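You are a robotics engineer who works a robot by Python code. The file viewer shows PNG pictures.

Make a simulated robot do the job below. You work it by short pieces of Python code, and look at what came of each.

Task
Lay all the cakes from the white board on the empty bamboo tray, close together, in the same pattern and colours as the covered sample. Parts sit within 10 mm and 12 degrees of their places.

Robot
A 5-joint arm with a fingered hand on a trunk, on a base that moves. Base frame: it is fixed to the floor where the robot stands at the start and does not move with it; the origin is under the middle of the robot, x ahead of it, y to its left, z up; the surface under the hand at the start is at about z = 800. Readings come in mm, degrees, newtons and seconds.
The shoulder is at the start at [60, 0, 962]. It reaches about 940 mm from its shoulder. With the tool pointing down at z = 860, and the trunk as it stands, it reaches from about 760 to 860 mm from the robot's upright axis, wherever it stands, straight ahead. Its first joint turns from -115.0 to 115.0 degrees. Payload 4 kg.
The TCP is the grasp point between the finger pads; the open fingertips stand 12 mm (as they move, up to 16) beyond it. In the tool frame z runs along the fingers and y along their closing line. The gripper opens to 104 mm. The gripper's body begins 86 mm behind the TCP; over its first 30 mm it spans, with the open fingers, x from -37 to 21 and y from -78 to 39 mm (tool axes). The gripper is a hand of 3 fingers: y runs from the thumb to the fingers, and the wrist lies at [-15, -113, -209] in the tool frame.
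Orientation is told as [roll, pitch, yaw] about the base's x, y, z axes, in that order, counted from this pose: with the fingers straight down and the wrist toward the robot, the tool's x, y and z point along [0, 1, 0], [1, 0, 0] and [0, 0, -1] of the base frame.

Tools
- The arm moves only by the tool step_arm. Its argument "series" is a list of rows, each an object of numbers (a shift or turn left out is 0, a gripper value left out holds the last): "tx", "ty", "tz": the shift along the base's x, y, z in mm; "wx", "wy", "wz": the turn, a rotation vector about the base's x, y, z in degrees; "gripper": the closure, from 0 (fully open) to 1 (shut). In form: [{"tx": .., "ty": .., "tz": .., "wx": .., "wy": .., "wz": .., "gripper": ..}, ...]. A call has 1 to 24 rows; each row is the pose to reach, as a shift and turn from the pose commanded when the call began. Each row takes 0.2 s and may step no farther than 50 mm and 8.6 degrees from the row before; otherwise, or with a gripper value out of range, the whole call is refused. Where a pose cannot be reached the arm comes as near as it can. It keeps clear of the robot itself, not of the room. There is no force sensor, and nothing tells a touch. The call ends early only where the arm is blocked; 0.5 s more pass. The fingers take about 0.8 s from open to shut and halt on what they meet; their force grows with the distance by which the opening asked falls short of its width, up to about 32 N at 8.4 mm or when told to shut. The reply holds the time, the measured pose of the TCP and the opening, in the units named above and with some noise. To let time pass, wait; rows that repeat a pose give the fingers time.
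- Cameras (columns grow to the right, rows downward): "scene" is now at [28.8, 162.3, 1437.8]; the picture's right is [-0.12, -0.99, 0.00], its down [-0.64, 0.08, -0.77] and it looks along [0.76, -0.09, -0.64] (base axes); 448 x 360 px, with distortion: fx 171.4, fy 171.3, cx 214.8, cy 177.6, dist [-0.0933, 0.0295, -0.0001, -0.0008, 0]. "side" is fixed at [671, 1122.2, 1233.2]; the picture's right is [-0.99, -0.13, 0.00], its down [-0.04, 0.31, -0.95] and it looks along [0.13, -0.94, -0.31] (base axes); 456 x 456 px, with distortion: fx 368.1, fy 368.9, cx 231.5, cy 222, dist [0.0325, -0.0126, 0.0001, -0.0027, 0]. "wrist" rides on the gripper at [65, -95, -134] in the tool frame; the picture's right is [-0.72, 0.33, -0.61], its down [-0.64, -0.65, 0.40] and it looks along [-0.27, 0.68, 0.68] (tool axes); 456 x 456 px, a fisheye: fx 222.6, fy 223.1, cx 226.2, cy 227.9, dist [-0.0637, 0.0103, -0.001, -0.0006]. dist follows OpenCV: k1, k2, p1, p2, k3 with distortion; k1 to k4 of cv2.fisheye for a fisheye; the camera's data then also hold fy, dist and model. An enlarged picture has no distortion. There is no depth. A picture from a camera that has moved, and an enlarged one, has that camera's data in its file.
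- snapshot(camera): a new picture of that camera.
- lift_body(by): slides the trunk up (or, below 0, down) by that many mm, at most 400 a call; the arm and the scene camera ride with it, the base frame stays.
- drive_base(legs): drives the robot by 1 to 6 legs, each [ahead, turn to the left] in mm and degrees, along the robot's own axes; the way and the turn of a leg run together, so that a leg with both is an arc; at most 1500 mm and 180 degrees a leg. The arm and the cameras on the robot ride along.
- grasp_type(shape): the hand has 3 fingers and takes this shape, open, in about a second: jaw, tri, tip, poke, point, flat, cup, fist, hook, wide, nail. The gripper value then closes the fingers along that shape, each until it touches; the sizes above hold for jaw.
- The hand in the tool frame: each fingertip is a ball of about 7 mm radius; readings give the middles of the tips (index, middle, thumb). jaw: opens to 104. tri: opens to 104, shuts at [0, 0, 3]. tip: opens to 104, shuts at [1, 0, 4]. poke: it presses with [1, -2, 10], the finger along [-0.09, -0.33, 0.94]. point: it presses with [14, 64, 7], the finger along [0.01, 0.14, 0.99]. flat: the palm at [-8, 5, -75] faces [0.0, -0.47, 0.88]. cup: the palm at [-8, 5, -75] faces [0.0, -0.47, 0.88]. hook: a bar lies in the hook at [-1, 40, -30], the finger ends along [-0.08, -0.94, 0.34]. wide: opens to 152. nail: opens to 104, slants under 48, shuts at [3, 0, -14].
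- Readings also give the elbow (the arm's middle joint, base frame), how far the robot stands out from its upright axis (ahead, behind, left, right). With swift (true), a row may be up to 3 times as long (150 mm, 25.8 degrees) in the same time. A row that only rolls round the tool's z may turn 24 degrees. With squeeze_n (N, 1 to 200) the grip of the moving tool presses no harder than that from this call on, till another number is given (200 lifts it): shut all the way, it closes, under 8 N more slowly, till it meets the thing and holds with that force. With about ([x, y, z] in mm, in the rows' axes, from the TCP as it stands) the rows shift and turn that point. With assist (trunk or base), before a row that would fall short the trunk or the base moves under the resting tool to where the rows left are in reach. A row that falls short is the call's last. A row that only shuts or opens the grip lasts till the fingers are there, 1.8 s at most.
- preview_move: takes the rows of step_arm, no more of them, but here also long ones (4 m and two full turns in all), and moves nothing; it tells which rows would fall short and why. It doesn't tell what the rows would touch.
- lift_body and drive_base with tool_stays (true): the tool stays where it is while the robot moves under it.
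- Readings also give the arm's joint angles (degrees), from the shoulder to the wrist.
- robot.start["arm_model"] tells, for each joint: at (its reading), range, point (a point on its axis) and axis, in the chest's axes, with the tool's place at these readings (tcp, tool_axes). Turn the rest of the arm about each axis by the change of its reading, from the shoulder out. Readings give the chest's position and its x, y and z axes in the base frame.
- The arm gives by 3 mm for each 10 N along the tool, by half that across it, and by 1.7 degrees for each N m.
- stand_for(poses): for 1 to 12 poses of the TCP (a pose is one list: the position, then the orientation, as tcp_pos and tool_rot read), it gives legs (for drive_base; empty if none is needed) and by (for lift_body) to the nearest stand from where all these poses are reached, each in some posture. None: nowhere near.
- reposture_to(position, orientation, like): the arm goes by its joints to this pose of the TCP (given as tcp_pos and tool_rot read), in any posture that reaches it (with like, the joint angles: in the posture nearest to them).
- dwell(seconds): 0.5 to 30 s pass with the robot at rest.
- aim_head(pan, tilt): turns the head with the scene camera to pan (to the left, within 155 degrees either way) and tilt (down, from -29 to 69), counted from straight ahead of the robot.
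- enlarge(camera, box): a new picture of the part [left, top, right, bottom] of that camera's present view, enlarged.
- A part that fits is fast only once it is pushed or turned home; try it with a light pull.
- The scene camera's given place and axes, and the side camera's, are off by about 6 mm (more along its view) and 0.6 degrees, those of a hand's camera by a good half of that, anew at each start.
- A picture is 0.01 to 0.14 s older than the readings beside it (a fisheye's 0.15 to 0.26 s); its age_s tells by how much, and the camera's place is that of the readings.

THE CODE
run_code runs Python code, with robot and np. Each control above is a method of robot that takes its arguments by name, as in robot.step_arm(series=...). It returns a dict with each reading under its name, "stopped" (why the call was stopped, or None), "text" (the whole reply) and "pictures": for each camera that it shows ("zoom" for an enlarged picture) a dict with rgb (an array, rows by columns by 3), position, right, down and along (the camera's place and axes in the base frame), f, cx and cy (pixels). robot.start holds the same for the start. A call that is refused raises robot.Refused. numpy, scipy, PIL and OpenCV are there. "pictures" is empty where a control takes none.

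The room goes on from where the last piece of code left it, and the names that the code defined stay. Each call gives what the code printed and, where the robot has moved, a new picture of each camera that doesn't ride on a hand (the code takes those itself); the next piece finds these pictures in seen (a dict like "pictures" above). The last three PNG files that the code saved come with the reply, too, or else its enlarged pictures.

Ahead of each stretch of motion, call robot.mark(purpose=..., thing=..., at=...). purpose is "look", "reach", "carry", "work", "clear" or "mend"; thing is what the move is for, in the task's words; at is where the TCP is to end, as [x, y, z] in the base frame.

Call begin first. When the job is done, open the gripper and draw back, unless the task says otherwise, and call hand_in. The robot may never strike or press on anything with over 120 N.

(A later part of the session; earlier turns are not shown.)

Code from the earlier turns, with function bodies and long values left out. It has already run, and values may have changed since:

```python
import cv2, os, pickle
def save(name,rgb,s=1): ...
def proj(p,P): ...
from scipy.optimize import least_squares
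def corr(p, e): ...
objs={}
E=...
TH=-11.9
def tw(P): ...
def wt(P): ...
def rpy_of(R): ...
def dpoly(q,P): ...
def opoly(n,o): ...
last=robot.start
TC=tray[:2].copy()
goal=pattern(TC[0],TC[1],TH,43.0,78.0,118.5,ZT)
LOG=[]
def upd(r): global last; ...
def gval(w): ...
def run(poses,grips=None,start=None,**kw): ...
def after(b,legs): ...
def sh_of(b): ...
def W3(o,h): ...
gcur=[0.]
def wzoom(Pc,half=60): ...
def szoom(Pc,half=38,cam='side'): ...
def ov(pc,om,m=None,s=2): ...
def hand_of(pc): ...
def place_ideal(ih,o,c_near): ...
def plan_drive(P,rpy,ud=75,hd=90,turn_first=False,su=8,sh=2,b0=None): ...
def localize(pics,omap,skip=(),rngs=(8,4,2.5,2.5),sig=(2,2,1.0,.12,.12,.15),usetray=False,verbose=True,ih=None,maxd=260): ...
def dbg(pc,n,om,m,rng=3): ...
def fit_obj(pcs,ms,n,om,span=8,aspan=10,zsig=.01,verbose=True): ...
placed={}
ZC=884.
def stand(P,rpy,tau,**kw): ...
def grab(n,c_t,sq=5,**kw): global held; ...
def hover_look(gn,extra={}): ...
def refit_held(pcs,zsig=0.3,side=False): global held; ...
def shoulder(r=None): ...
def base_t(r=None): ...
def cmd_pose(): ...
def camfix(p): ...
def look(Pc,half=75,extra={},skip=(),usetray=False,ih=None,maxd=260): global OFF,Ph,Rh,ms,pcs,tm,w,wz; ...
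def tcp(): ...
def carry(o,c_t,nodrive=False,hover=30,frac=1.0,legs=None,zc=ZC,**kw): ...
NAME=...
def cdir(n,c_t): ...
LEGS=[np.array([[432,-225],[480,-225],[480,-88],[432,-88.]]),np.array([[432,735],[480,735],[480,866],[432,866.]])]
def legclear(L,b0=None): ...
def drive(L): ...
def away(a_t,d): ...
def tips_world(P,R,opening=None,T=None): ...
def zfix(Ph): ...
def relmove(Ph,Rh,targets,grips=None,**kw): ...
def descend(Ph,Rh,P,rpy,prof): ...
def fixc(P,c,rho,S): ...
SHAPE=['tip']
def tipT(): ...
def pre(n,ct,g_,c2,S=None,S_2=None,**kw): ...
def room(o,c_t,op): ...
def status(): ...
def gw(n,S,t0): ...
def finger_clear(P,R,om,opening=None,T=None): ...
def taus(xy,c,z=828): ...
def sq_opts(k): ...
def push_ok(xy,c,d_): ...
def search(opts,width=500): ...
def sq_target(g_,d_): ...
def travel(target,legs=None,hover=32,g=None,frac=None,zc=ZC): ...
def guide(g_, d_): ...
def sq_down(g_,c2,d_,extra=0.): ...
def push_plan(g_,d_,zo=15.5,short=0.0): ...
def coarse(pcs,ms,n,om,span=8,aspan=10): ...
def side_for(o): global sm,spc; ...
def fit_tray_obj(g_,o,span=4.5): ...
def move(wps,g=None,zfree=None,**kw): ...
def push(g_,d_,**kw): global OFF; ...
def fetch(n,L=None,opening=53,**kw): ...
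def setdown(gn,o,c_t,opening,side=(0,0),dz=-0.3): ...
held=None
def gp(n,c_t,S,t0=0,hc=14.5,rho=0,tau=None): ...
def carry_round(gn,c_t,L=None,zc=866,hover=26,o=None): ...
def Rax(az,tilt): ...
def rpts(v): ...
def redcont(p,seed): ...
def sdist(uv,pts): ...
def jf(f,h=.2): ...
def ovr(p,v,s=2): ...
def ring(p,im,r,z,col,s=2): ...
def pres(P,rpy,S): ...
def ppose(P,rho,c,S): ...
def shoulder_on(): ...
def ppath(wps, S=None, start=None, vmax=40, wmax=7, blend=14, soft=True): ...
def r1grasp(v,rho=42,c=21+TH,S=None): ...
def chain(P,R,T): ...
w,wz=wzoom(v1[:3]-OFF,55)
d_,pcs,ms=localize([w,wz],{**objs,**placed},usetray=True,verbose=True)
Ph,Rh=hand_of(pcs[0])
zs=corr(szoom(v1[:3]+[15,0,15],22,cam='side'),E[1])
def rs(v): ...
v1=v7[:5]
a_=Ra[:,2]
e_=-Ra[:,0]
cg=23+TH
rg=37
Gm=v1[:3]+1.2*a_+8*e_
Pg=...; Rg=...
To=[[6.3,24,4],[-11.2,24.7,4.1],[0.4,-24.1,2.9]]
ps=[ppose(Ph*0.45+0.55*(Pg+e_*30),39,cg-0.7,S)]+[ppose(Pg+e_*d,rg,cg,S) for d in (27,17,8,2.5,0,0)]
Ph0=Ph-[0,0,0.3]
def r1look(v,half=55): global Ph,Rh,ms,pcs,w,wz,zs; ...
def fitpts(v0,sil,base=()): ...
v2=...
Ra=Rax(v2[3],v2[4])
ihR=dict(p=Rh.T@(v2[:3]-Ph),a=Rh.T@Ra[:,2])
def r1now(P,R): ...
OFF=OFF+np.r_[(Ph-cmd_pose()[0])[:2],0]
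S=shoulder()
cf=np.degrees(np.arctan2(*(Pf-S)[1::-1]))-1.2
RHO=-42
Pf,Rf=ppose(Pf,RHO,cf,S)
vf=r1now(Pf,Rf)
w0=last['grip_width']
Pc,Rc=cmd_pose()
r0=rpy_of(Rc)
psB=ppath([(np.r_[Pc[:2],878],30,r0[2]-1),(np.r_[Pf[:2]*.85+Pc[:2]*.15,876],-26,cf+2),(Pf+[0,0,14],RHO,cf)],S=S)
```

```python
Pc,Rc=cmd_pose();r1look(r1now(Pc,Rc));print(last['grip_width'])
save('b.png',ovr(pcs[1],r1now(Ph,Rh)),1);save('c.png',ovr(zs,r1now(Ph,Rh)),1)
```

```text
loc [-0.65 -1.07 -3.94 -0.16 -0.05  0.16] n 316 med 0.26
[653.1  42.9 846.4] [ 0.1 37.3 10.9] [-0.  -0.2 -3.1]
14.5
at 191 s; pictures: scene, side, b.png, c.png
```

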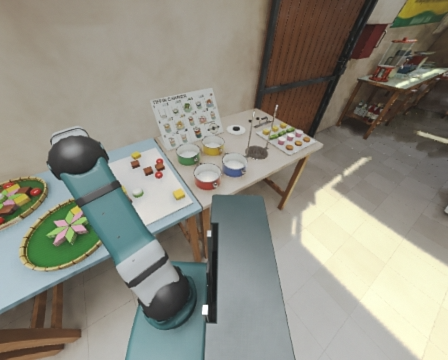

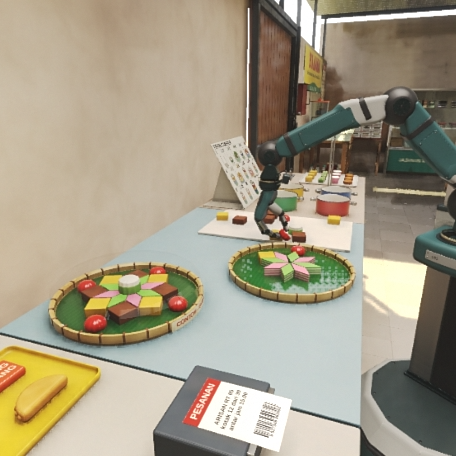

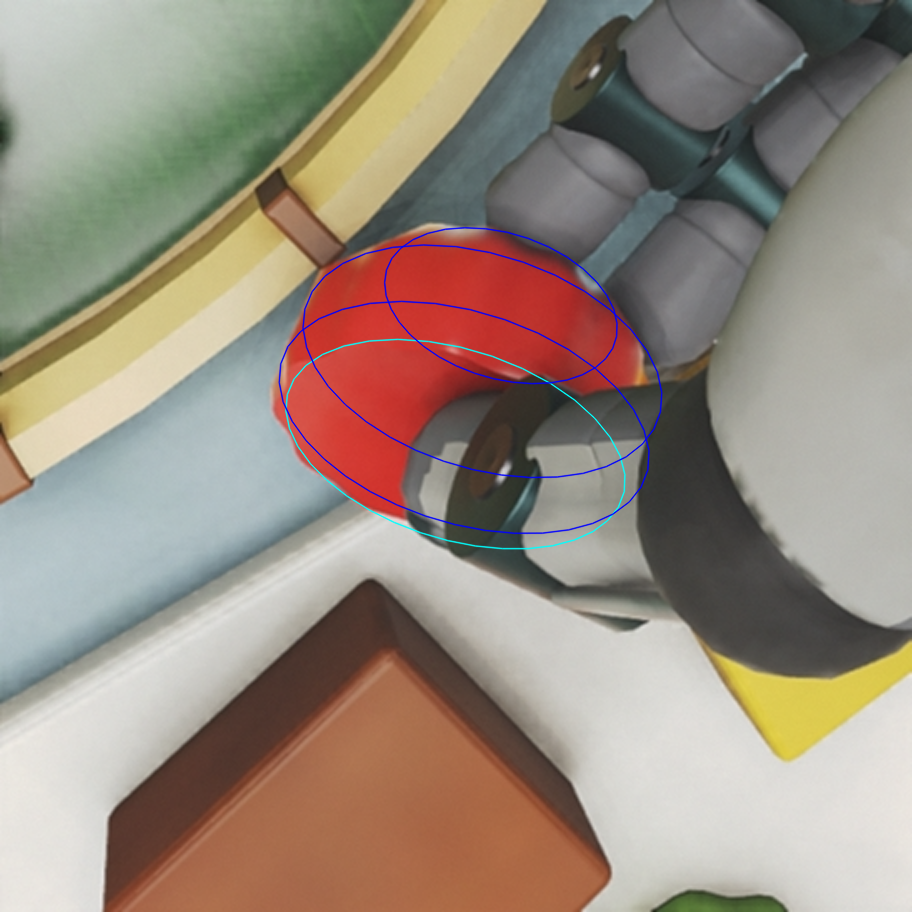

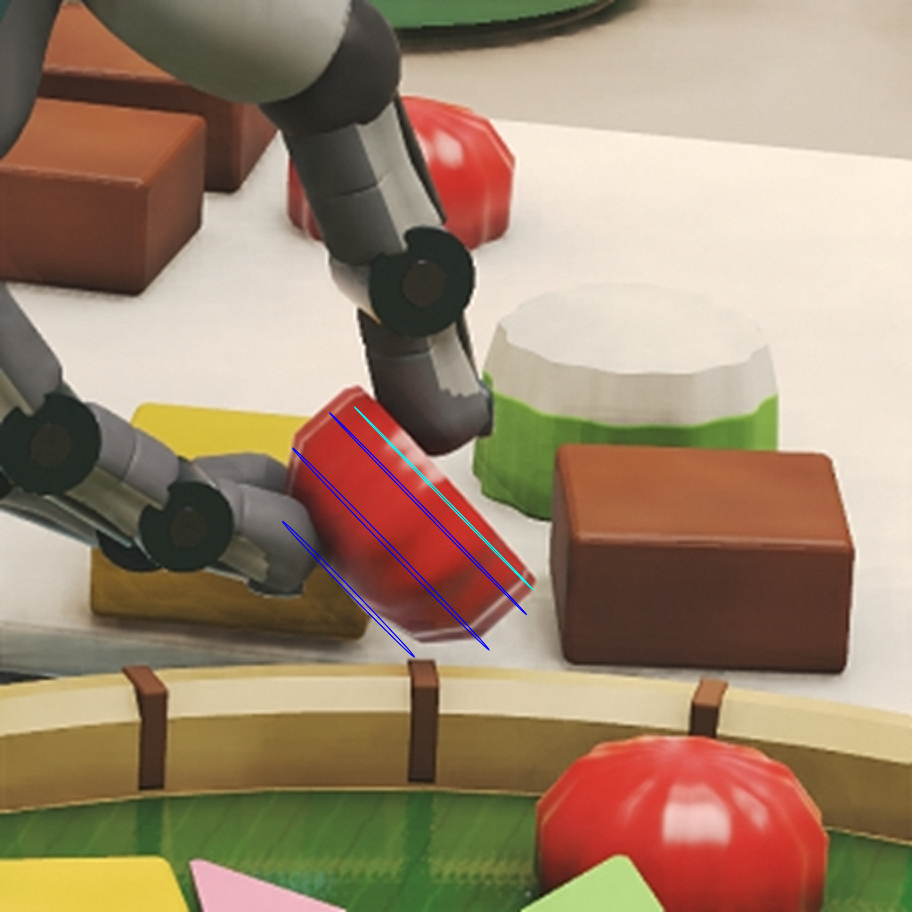

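```python
psB=ppath([(np.r_[Pc[:2],877],28,r0[2]-1),(np.r_[Pf[:2]*.85+Pc[:2]*.15,874],-26,cf+2),(Pf+[0,0,9],RHO,cf)],S=S,wmax=8)
run(psB,None,(Pc,Rc));print(len(psB),last['grip_width'],last['fingertips'],last['joint angles'])
Pc,Rc=cmd_pose();r1look(r1now(Pc,Rc))
save('b.png',ovr(pcs[1],r1now(Ph,Rh)),1);save('c.png',ovr(zs,r1now(Ph,Rh)),1);print(r1now(Ph,Rh).round(1),rpts(r1now(Ph,Rh))[:,2].min())
```

```text
15 14.3 [[6.6, 12.5, 4.1], [-11.4, 11.8, 3.5], [0.9, -17.3, 3.1]] [58.4, 28.5, 0.0, 127.6, 0.0, -55.1, -0.3]
loc [ 4.81 -1.67  2.26  0.01  0.04  0.  ] n 185 med 0.26
[720.4 -78.9 855.7] [ -0.4 -42.1 -14.8] [ 0.6 -0.7  0.9]
[726.2 -79.9 841.9  -9.   54.8] 821.3243958717114
at 194 s; pictures: scene, side, b.png, c.png
```

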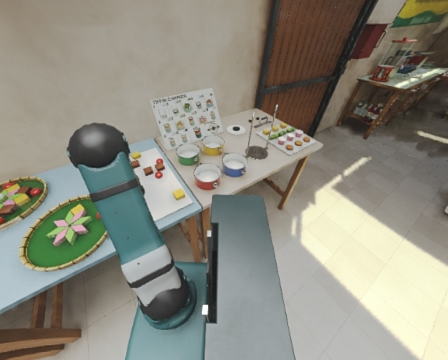

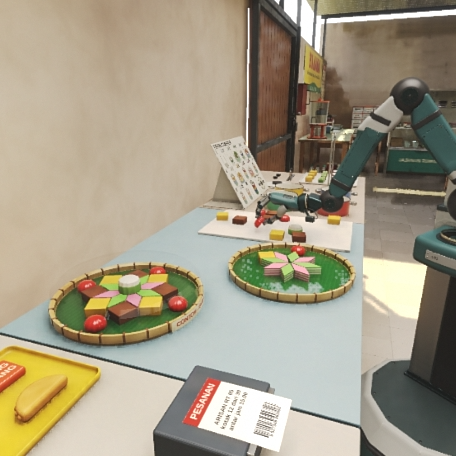

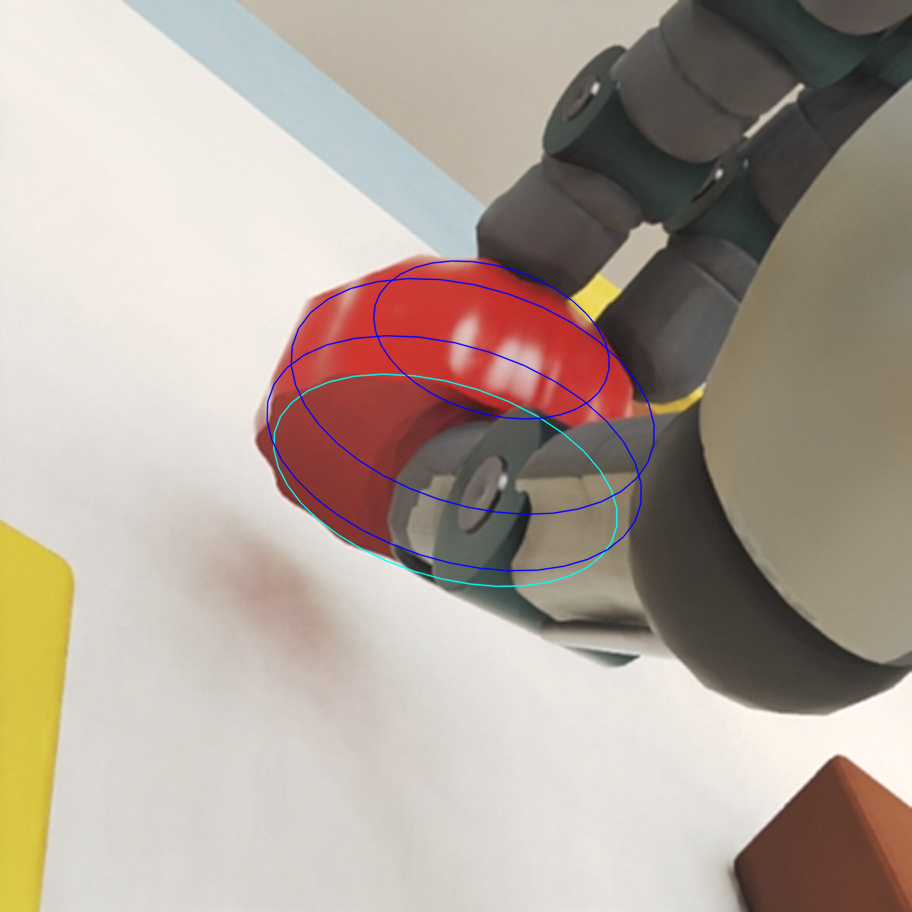

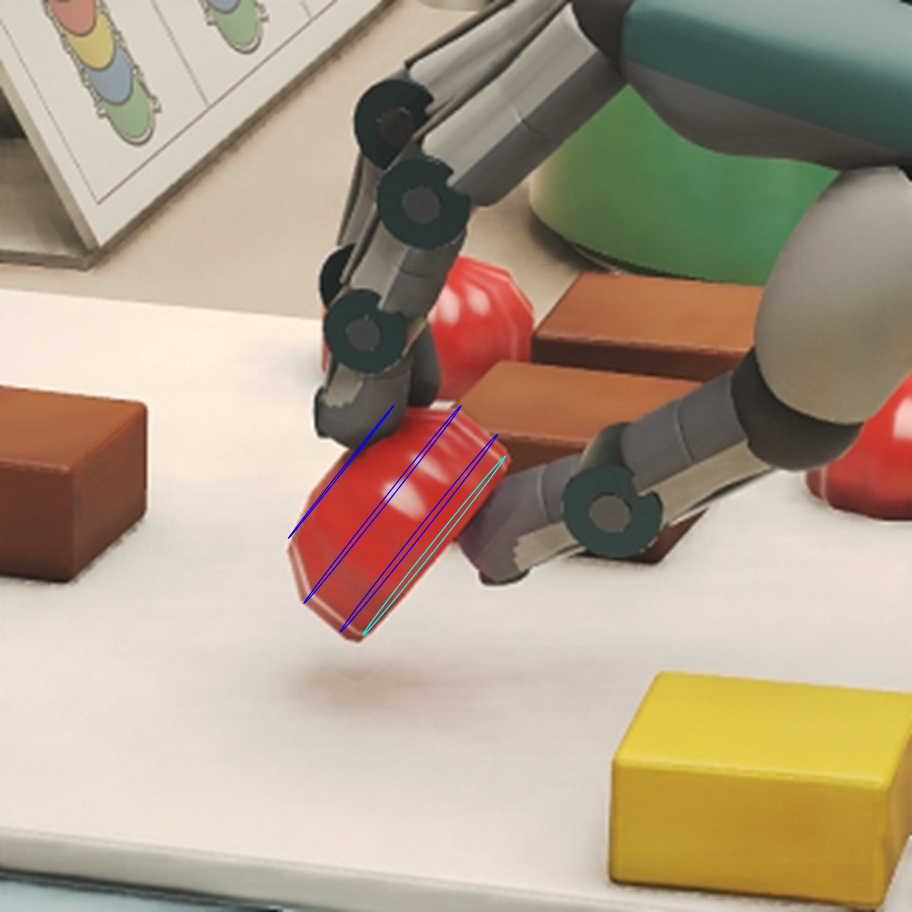

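```python
Pc,Rc=cmd_pose();dS=np.r_[np.cos(np.radians(cf)),np.sin(np.radians(cf)),0];Pd=Pc+dS*14+[0,0,-9.6]
ps=[Pc+dS*6+[0,0,-1.5],Pc+dS*13+[0,0,-5],Pd+[0,0,1.2],Pd,Pd-dS*1,Pd-dS*6,Pd-dS*13,Pd-dS*21+[0,0,.5],Pd-dS*29+[0,0,2],Pd-dS*33+[0,0,9],Pd-dS*34+[0,0,22],Pd-dS*34+[0,0,30]]
run([(p,Rc) for p in ps],[None]*4+[gval(27)]*8,(Pc,Rc));gcur[0]=gval(27)
objs['R1']=np.r_[(Pd-dS*9.5)[:2],0,811.6]
look(W3(objs['R1'],10),skip=['R1'])
objs['R1']=fit_obj(pcs,ms,'R1',objs,span=12);print(tw(objs['R1'][:2]))
save('b.png',ov(pcs[1],objs));zs=corr(szoom(W3(objs['R1'],15),30,cam='side'),E[1]);save('c.png',ov(zs,objs))
```

```text
look d [ 3.5 -1.6 -2. ] hand [701.9 -74.4 873.1] [ -0.4 -42.1 -14.8] - cmd [ 1.8 -1.1 -2.3] OFF [1.2 2. ]
R1 coarse [8. 0. 0.] fit [ 7.5  0.5  0.  -0. ]
[[732.17372085  73.65275235]]
at 198 s; pictures: scene, side, b.png, c.png
```

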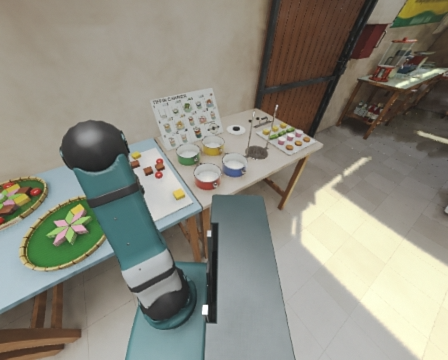

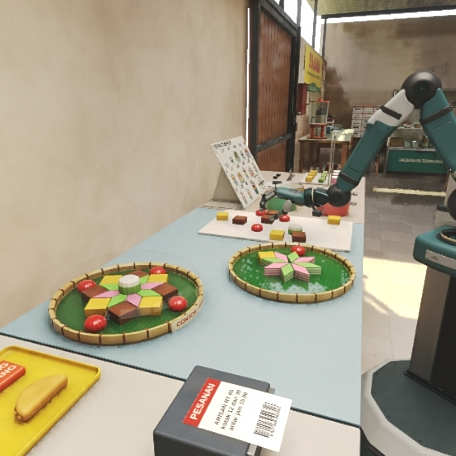

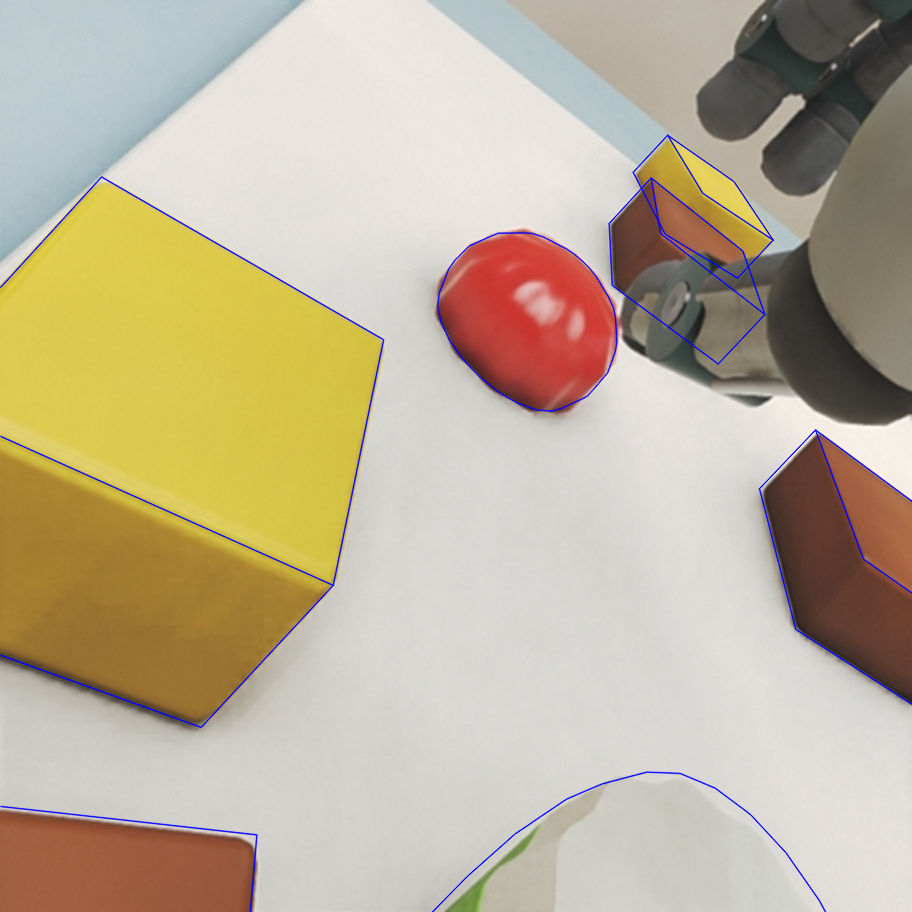

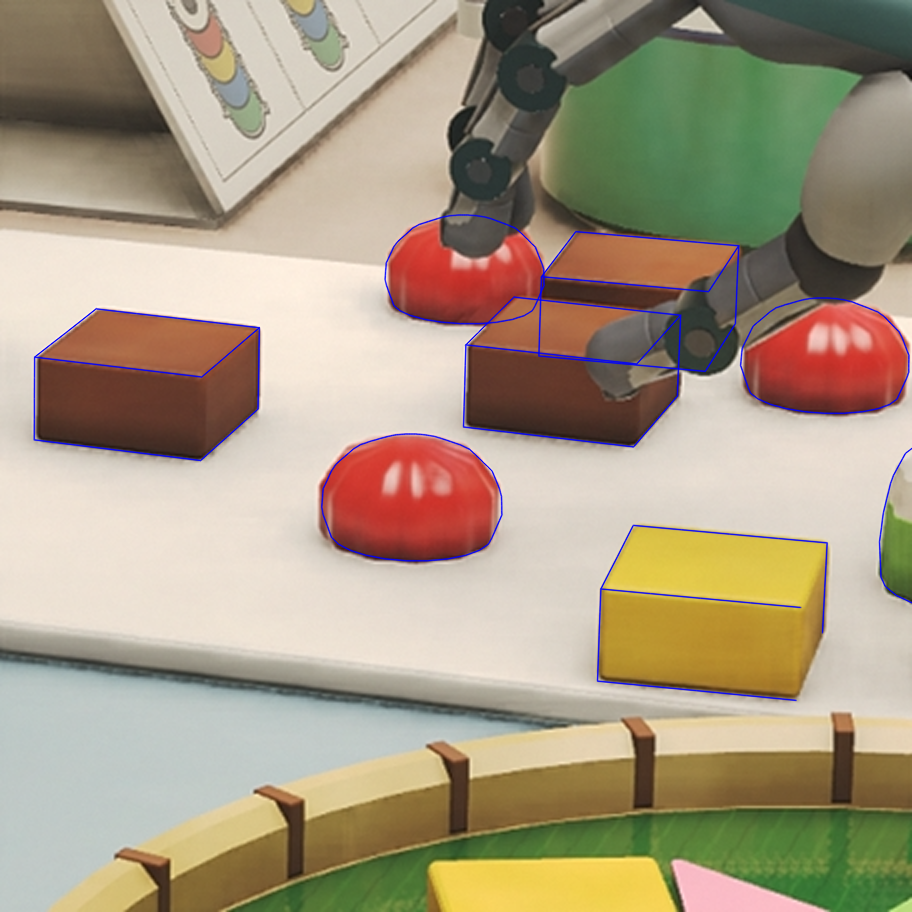

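```python
def shape(s):
    if SHAPE[0]!=s: upd(robot.grasp_type(shape=s));SHAPE[0]=s;gcur[0]=0.0
def fetch(n,L=None,opening=53,sh=None,zc=ZC,**kw):
    S=shoulder() if not L else sh_of(after(base_t(),L));P,rpy=gp(n,0,S,**kw)
    robot.mark(purpose='reach',thing=NAME[n[0]]+' on the white board',at=(P-OFF).round().tolist())
    if sh: shape(sh)
    travel(lambda S:gp(n,0,S,**kw),L,g=gval(opening),zc=zc);grab(n,0,**kw)
SHAPE[0]='tip';pre('B2',0,sq_target('Bs4',247.5),67.5,S_2=sh_of(np.array([77,-380,88.])));SHAPE[0]='jaw'
fetch('B2',sh='tip',zc=880)
```

```text
B2 [ -7.8   0.  -13.4] psi -11.7 q1 67.0 wrist 496 tilt change -0.9 place wrist [ 44. 629.]
   pick room [(30.4, 'B1'), (15.1, 'R3')] place room [(2.6, 'Gd4'), (33.4, 'Pd5')]
  target [ 698.5 -173.3  829.8] [ -7.8   0.  -13.4] wrist [-24. 496.]
  look d [2.  1.5 3.1] hand [ 699.7 -171.6  864.1] [ -7.8  -0.1 -13.3] - cmd [0.2 1.9 3. ] OFF [1.4 3.9]
B2 coarse [ 0. -1. -1.] fit [-0.2 -0.3 -0.4 -0. ]
  off -1.3 corr [ -1.4  -1.9 -34.3] [ -7.5   0.  -13.8]
  width 39.1 [[-0.1, 25.9, 3.2], [-8.3, -2.8, -52.3], [0.6, -27.7, 3.1]]
  look d [-0.2 -3.  -0.6] hand [ 696.3 -174.   829.4] [ -7.6  -0.  -13.7] - cmd [-2.  -0.4 -0.1] OFF [-0.6  3.5]
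  hand-plan [-2.  -0.5 -0.4]
B2 coarse [-3.5  0.  -1. ] fit [-3.5  0.4 -0.6 -0. ]
  in hand [ 1.  -1.6  7.3]
at 205 s; pictures: scene, side, a.png
```

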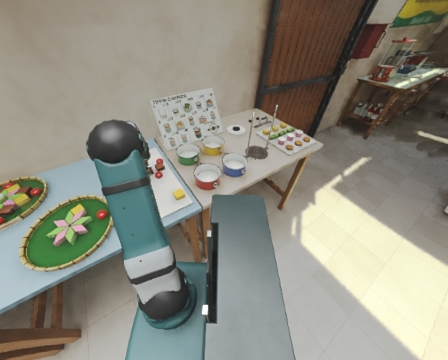

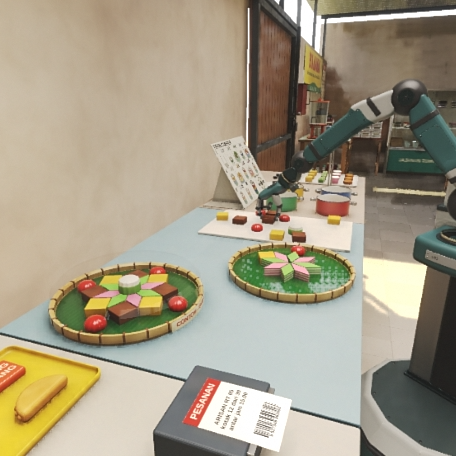

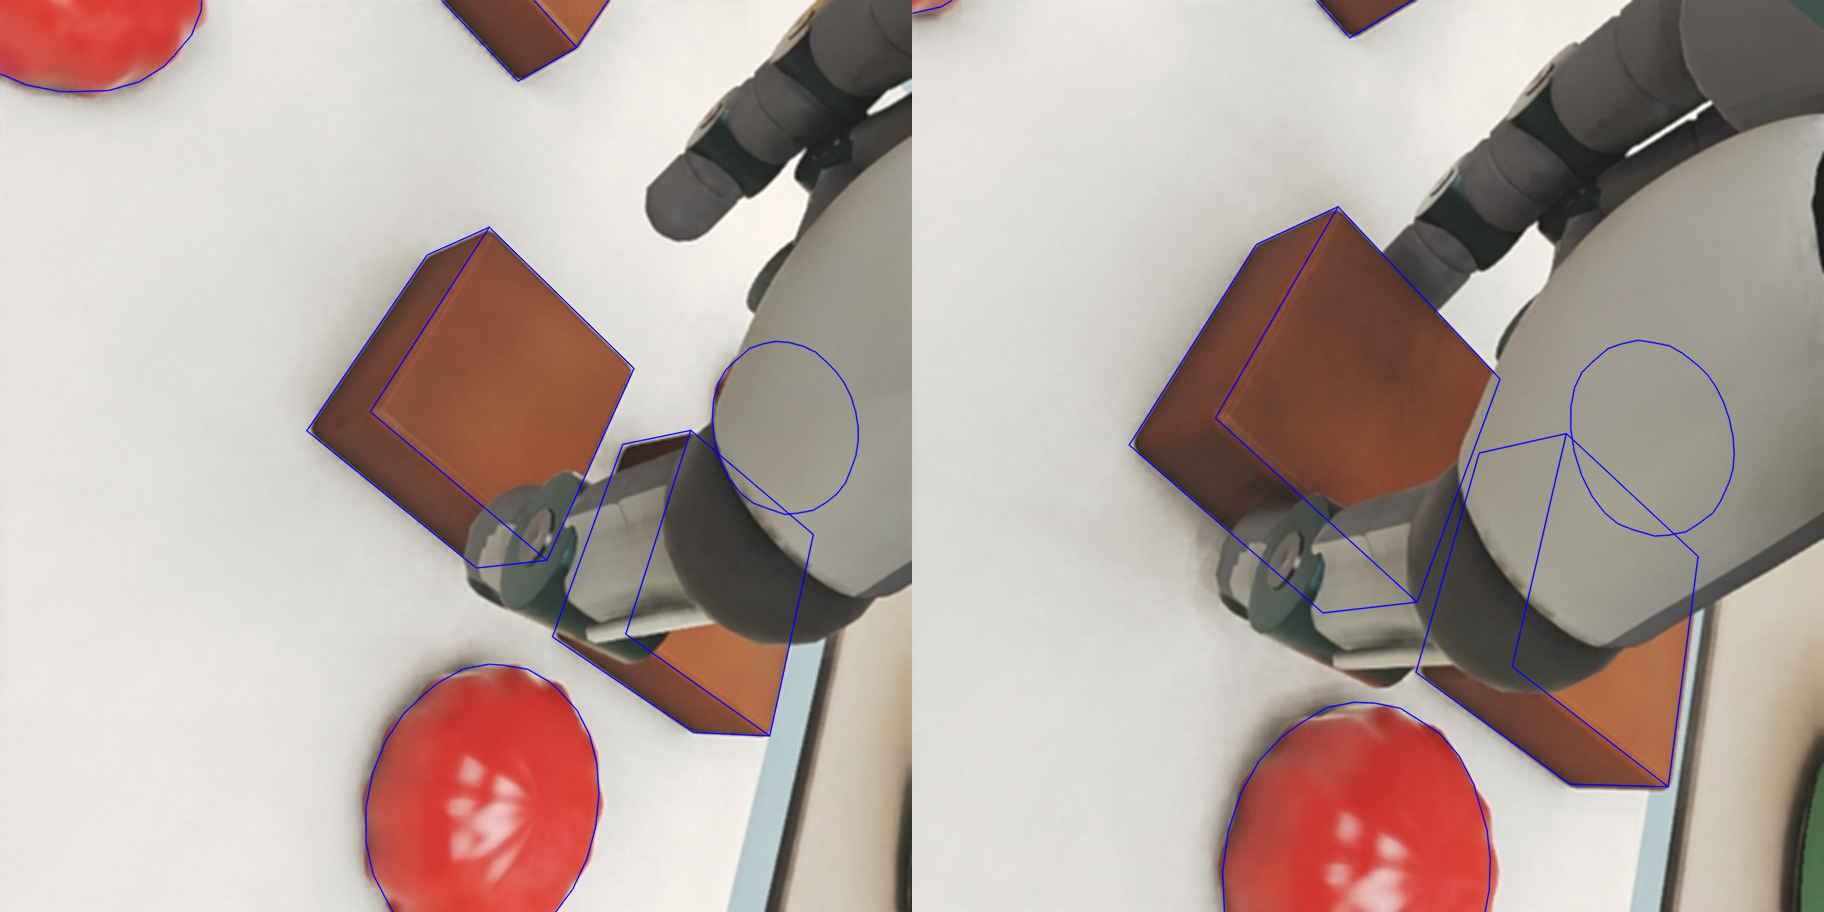

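```python
o=sq_target('Bs4',247.5);Pi,ri=place_ideal(held,o,67.5+TH);print(Pi.round(1),ri.round(1))
L,b=plan_drive(Pi,ri,ud=77,hd=88,turn_first=True);print(legclear(L));print([np.round(p).tolist() for p in LEGS])
print(sorted(set(tuple(np.round(np.r_[tw(np.array(l['robot x, y, heading'][:2]))[0],l['robot x, y, heading'][2]-TH])) for l in LOG),key=lambda x:x[1]))
```

```text
[537.6 191.1 828.3] [-7.6 -0.  56.3]
plan [[0.0, 33.1], [-476.5, 0.0]] -> [  76.4 -434.5   88.3] q1 30.1 wrist dist 677
19.404519852767066
[[[432.0, -225.0], [480.0, -225.0], [480.0, -88.0], [432.0, -88.0]], [[432.0, 735.0], [480.0, 735.0], [480.0, 866.0], [432.0, 866.0]]]
[(np.float64(78.0), np.float64(-482.0), np.float64(89.0)), (np.float64(77.0), np.float64(-298.0), np.float64(90.0)), (np.float64(76.0), np.float64(-235.0), np.float64(90.0)), (np.float64(79.0), np.float64(-155.0), np.float64(91.0)), (np.float64(79.0), np.float64(-155.0), np.float64(90.0)), (np.float64(75.0), np.float64(-153.0), np.float64(90.0)), (np.float64(77.0), np.float64(-16.0), np.float64(90.0)), (np.float64(77.0), np.float64(-15.0), np.float64(90.0)), (np.float64(94.0), np.float64(40.0), np.float64(56.0)), (np.float64(76.0), np.float64(180.0), np.float64(89.0)), (np.float64(90.0), np.float64(224.0), np.float64(85.0)), (np.float64(95.0), np.float64(227.0), np.float64(82.0)), (np.float64(77.0), np.float64(291.0), np.float64(75.0)), (np.float64(81.0), np.float64(300.0), np.float64(89.0)), (np.float64(74.0), np.float64(383.0), np.float64(90.0)), (np.float64(72.0), np.float64(387.0), np.float64(90.0))]
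at 205 s; pictures: none, as the robot has not moved
```

```python
L,b=stand(Pi,ri,-9.6,ud=77,hd=88,turn_first=True)
carry(o,67.5,legs=L);print(last['grip_width']);room(o,67.5,48.5)
```

```text
plan [[0.0, 32.9], [-411.8, 0.0]] -> [  76.7 -369.8   88.1] q1 32.4 wrist dist 621
  swing 0.0 0 hand [717. -27.] -> [641. -87.]
  clear of the table legs by 20
drove [[0.0, 32.9], [-411.8, 0.0]] -> [  75.1 -365.6   88.3] t 210.2
  target [537.4 191.3 828.3] [-9.8 -0.  56.3] wrist [ 44. 619.]
  off manifold 2.7
  look d [2.1 2.5 1.5] hand [537.1 194.8 860. ] [-9.7 -0.2 56.2] - cmd [-0.2  3.3  1.6] OFF [-0.8  6.8]
B2 coarse [0.5 0.  0. ] fit [-0.4  0.9  1.8 -0.3]
  tilt change -1.0 corr [  0.9  -4.5 -31.4]
38.7
  room [(5.7, 'Gd4'), (28.4, 'Pd5')] [(2.2, 'Gd4'), (32.2, 'Pd5')]
at 213 s; pictures: scene, side, b.png
```

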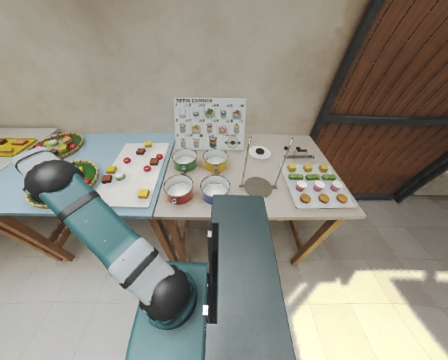

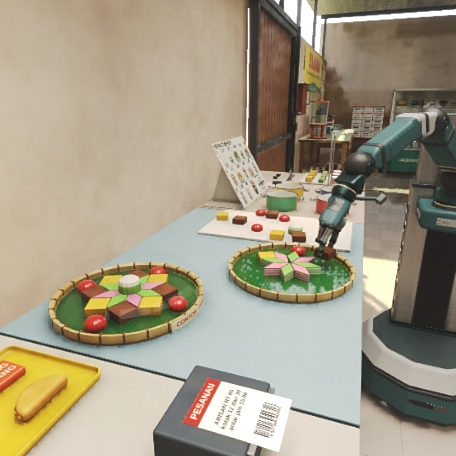

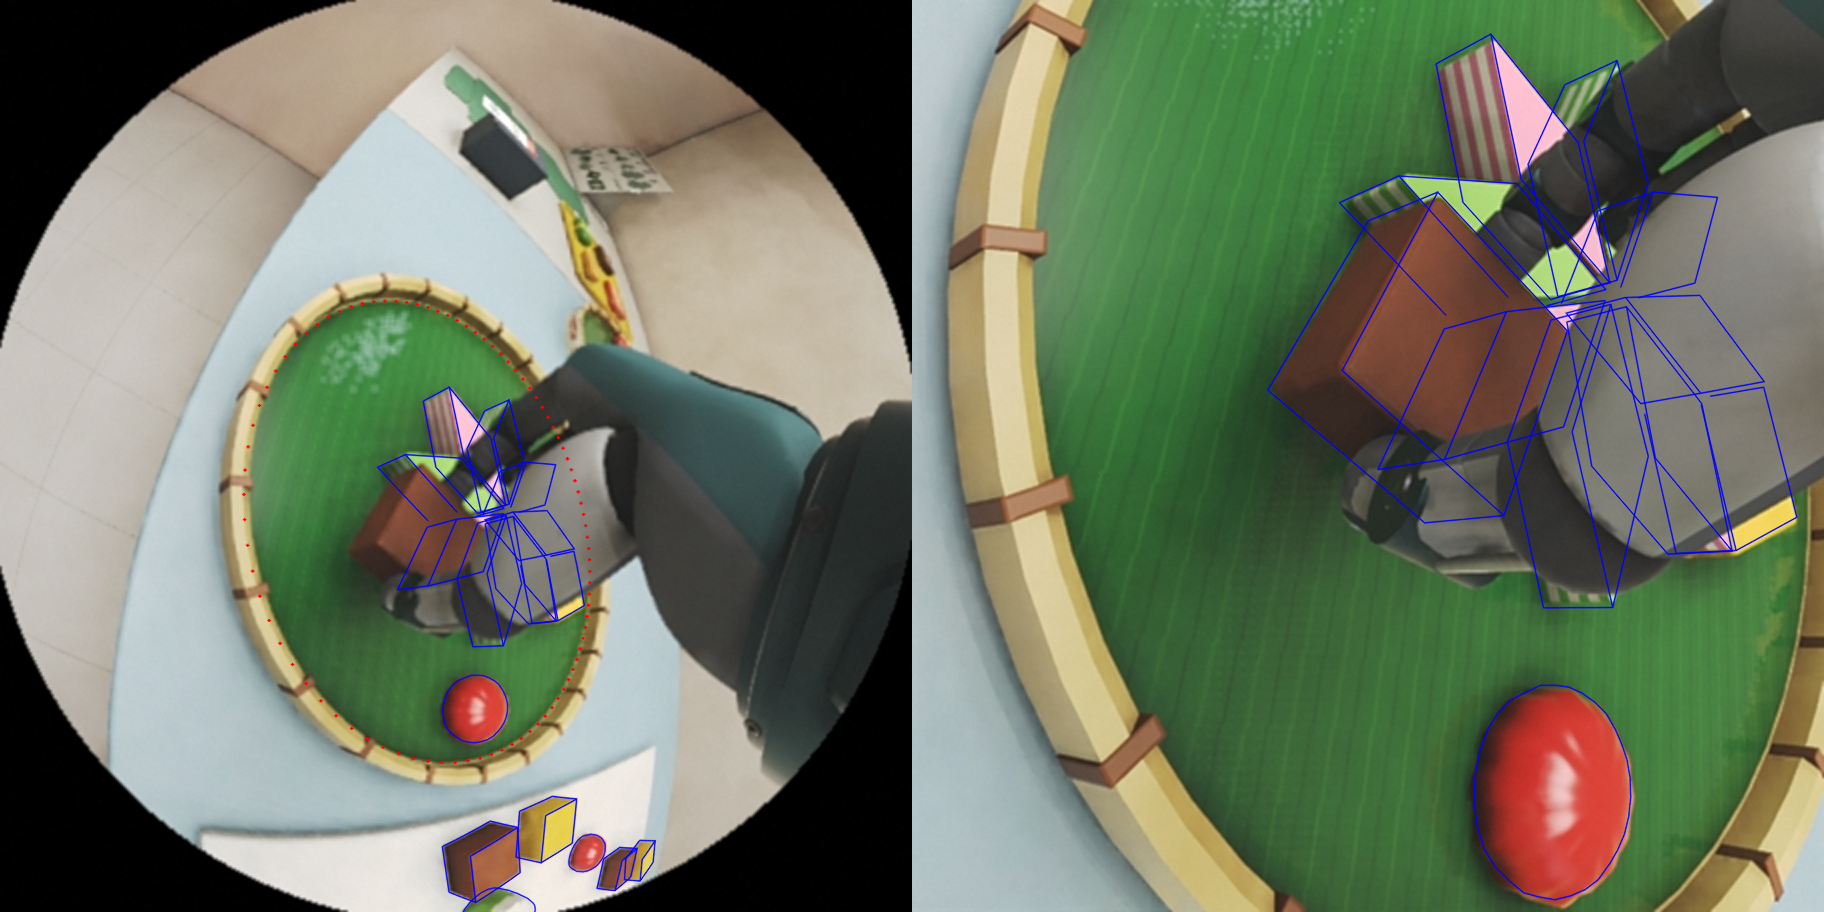

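```python
def gapto(n,o,om):
    Pq=opoly(n,o);out=[]
    for k,v in om.items():
        if k==n: continue
        Q=opoly(k,v);d=min(min(dpoly(p,Q) for p in Pq),min(dpoly(q,Pq) for q in Q));out.append((round(float(d),1),k))
    return sorted(out)[:3]
print(gapto('Bs4',o,placed),gapto('Bs4',goal['Bs4'],placed))
if gapto('Bs4',o,placed)[0][0]>0.3:
    sq_down('Bs4',67.5,247.5,extra=0.7);push_plan('Bs4',247.5)
```

```text
[(2.2, 'Pd5'), (25.9, 'Gd4'), (36.7, 'Gd6')] [(1.7, 'Pd5'), (2.9, 'Gd4'), (34.5, 'Gd6')]
  look d [ 1.2 -1.4  0.4] hand [538.7 188.8 828.2] [-8.8  0.4 54.6] - cmd [ 1.5 -0.9 -0. ] OFF [0.7 5.9]
  hand-plan [ 1.1 -0.9 -0.4] width 47.6
Bs4 coarse [ 2. -2. -2.] fit [ 0.7 -1.8 -2.3 -0. ]
  rock -16.5 gap 0.9 push [13.5 22.6  0. ] least room (2.3, 'Gd4') (16.7, 'Pd5') wrist [ 43. 555.]
at 216 s; pictures: scene, side, c.png
```

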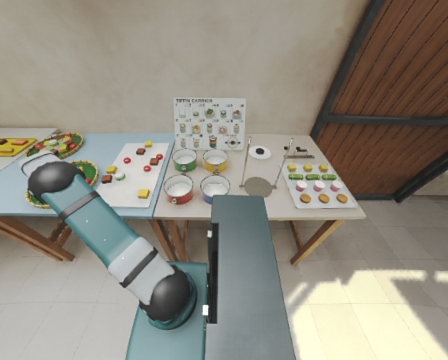

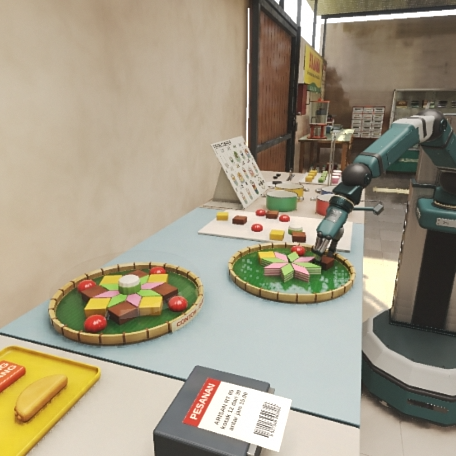

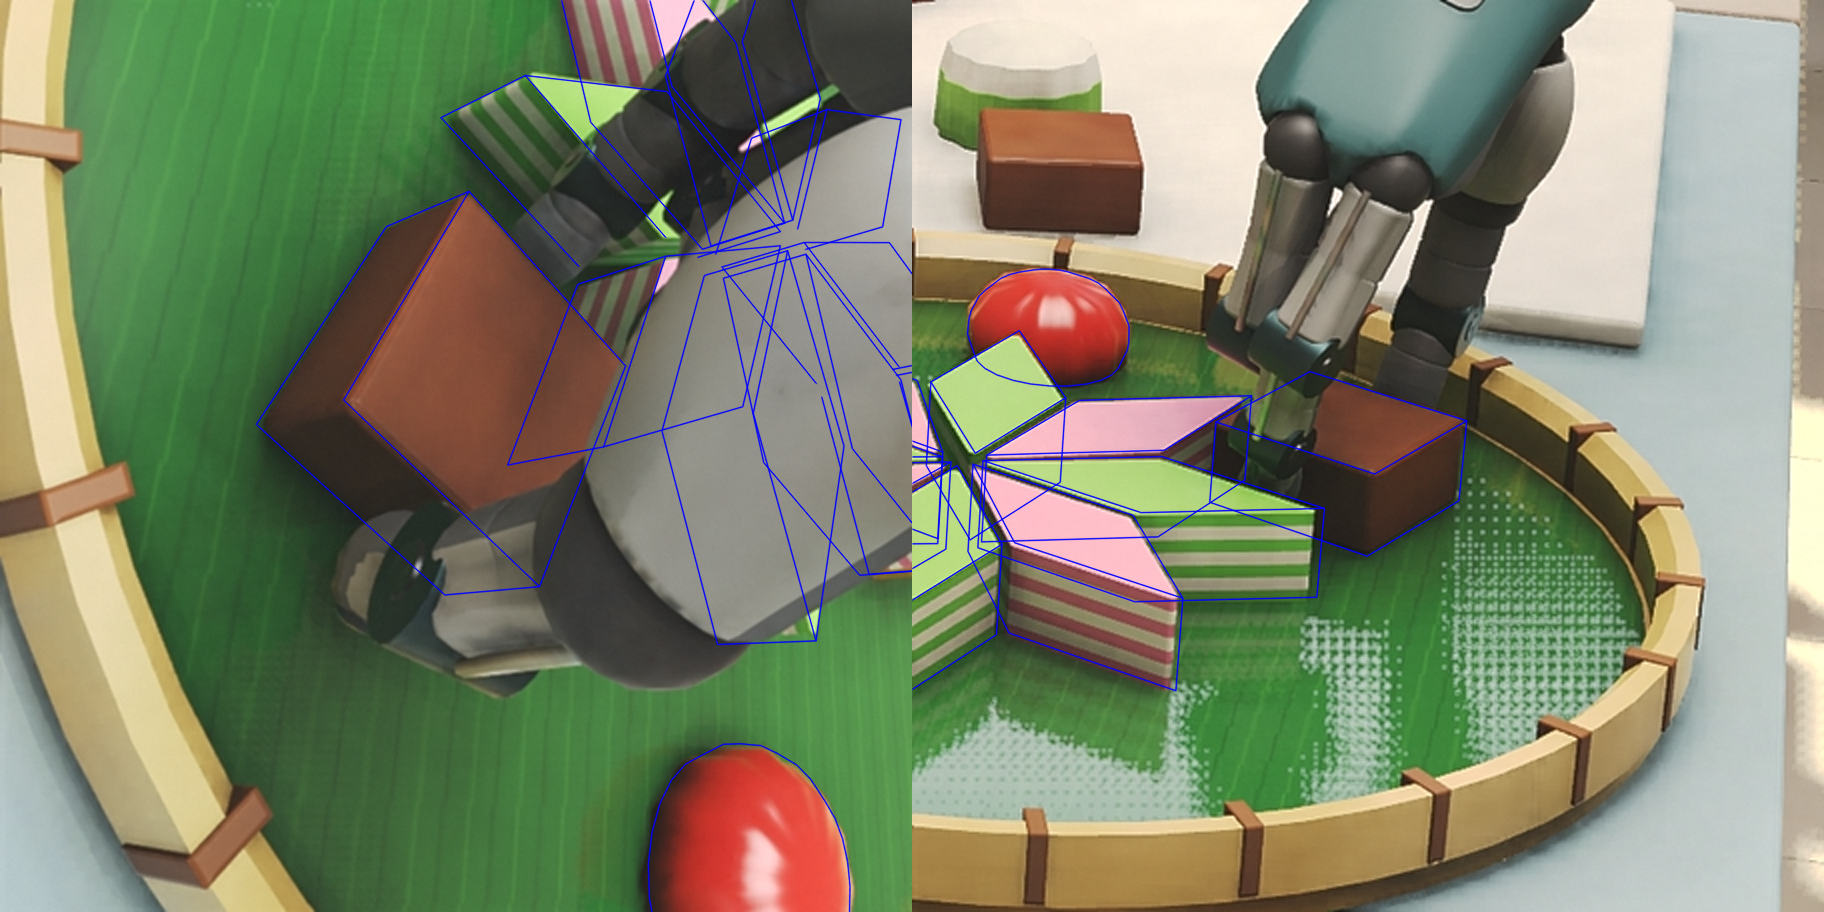

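```python
push('Bs4',247.5);status()
```

```text
rock -16.5 gap 0.9 push [13.5 22.6  0. ] least room (2.3, 'Gd4') (16.7, 'Pd5') wrist [ 43. 555.]
  look d [ 2.1 -0.  -0. ] hand [550.7 209.2 837.9] [-11.2 -16.7  54.7] - cmd [ 0.6 -0.8  0.1] OFF [1.3 5.1]
  hand-plan [ 0.9 -0.8  0.3]
Bs4 coarse [ 1.5 -2.5 -3. ] fit [-0.1 -2.3 -1.9  0. ]
  along, across 1.9 -1.3
{'Gd4': [-0.0, 0.2, -0.1], 'Gd0': [-0.0, -0.4, -2.2], 'Pd3': [0.0, -0.7, 0.6], 'Pd5': [-1.3, -0.3, 0.9], 'Pd7': [0.4, -0.0, -3.2], 'Pd1': [-0.7, 0.1, -0.4], 'Gd6': [-0.4, 1.2, 2.2], 'Gd2': [-0.3, 0.4, 1.3], 'Ys7': [-0.1, -0.8, 0.2], 'Rr6': [-0.9, 0.7, -0.0], 'Bs4': [-0.1, -2.3, -1.9]}
at 218 s; pictures: scene, side, c.png
```

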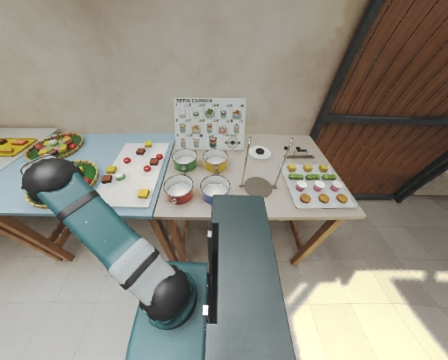

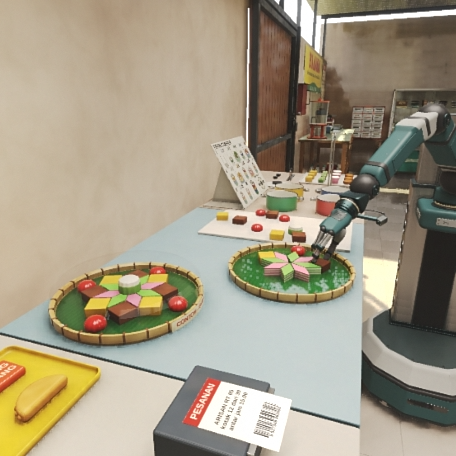

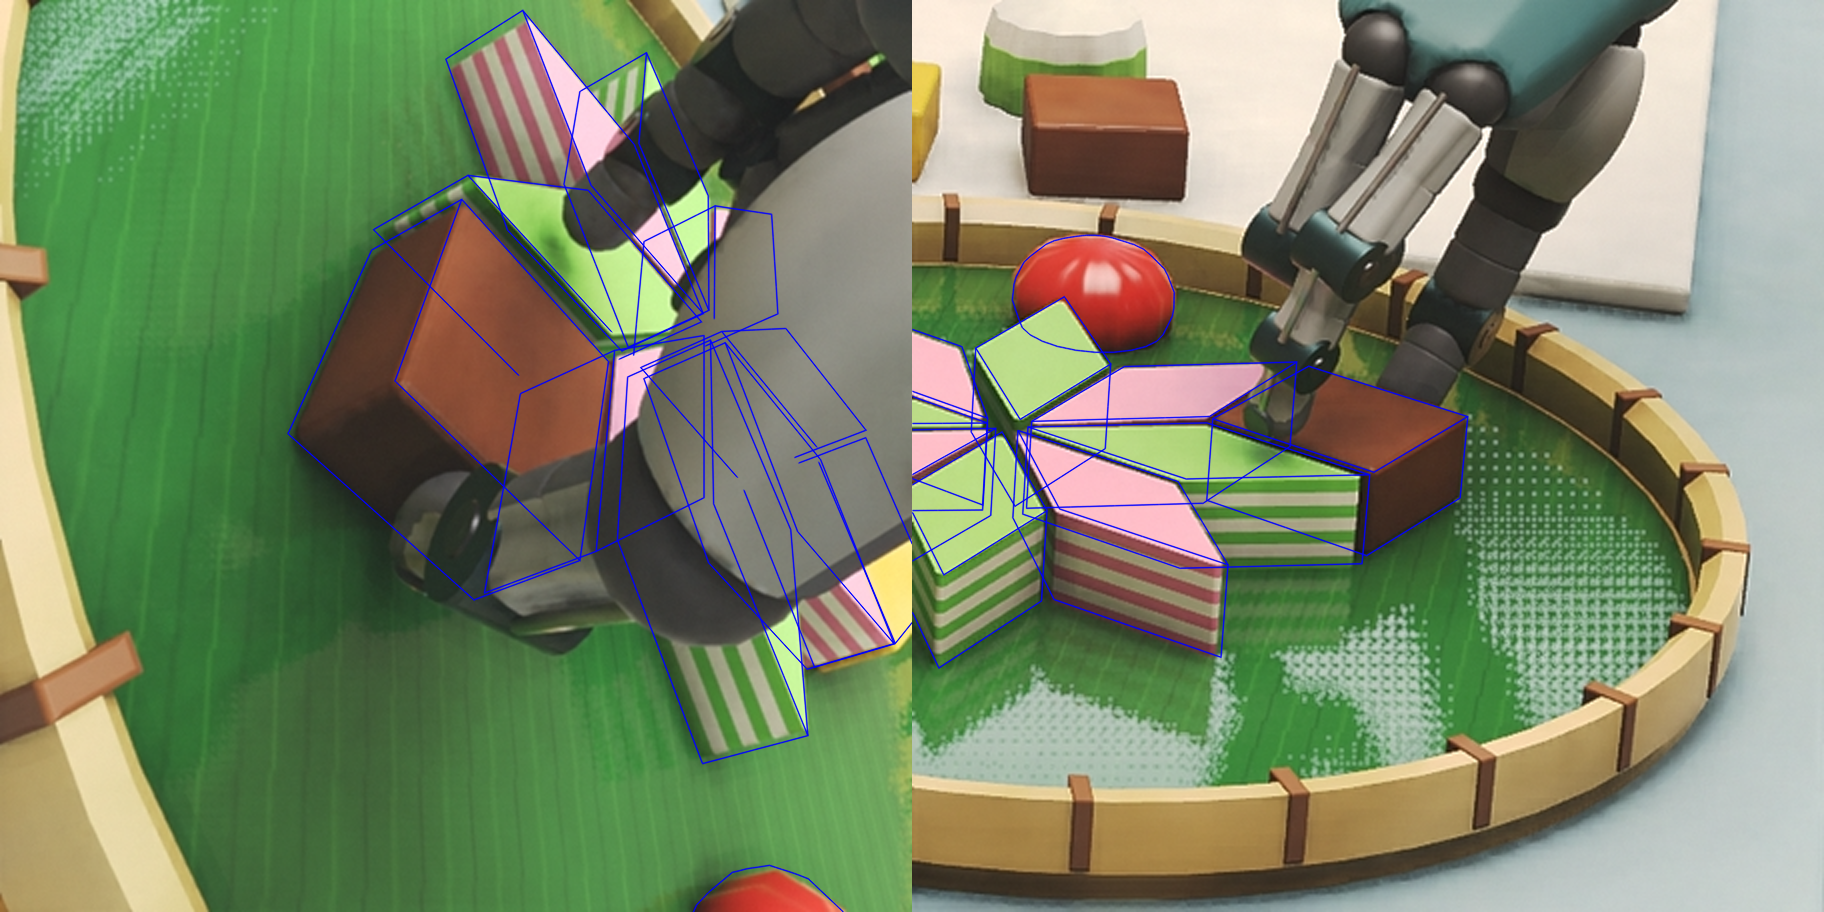

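```python
for w_ in (-260,-220,-180): pre('Y4',0,sq_target('Ys3',202.5),22.5,S_2=sh_of(np.array([77,w_,88.])))
print(gapto('Ys3',sq_target('Ys3',202.5),placed))
```

```text
Y4 [ 17.8   0.  -11.2] psi 22.8 q1 65.5 wrist 329 tilt change 7.8 place wrist [ 40. 542.]
   pick room [(99, ''), (99, '')] place room [(2.0, 'Pd3'), (33.9, 'Gd4')]
Y4 [ 17.8   0.  -11.2] psi 22.8 q1 65.5 wrist 329 tilt change 5.6 place wrist [ 38. 515.]
   pick room [(99, ''), (99, '')] place room [(2.2, 'Pd3'), (34.0, 'Gd4')]
Y4 [ 17.8   0.  -11.2] psi 22.8 q1 65.5 wrist 329 tilt change 3.4 place wrist [ 36. 489.]
   pick room [(99, ''), (99, '')] place room [(2.3, 'Pd3'), (34.1, 'Gd4')]
[(2.6, 'Gd4'), (6.6, 'Bs4'), (25.5, 'Pd3')]
at 218 s; pictures: none, as the robot has not moved
```

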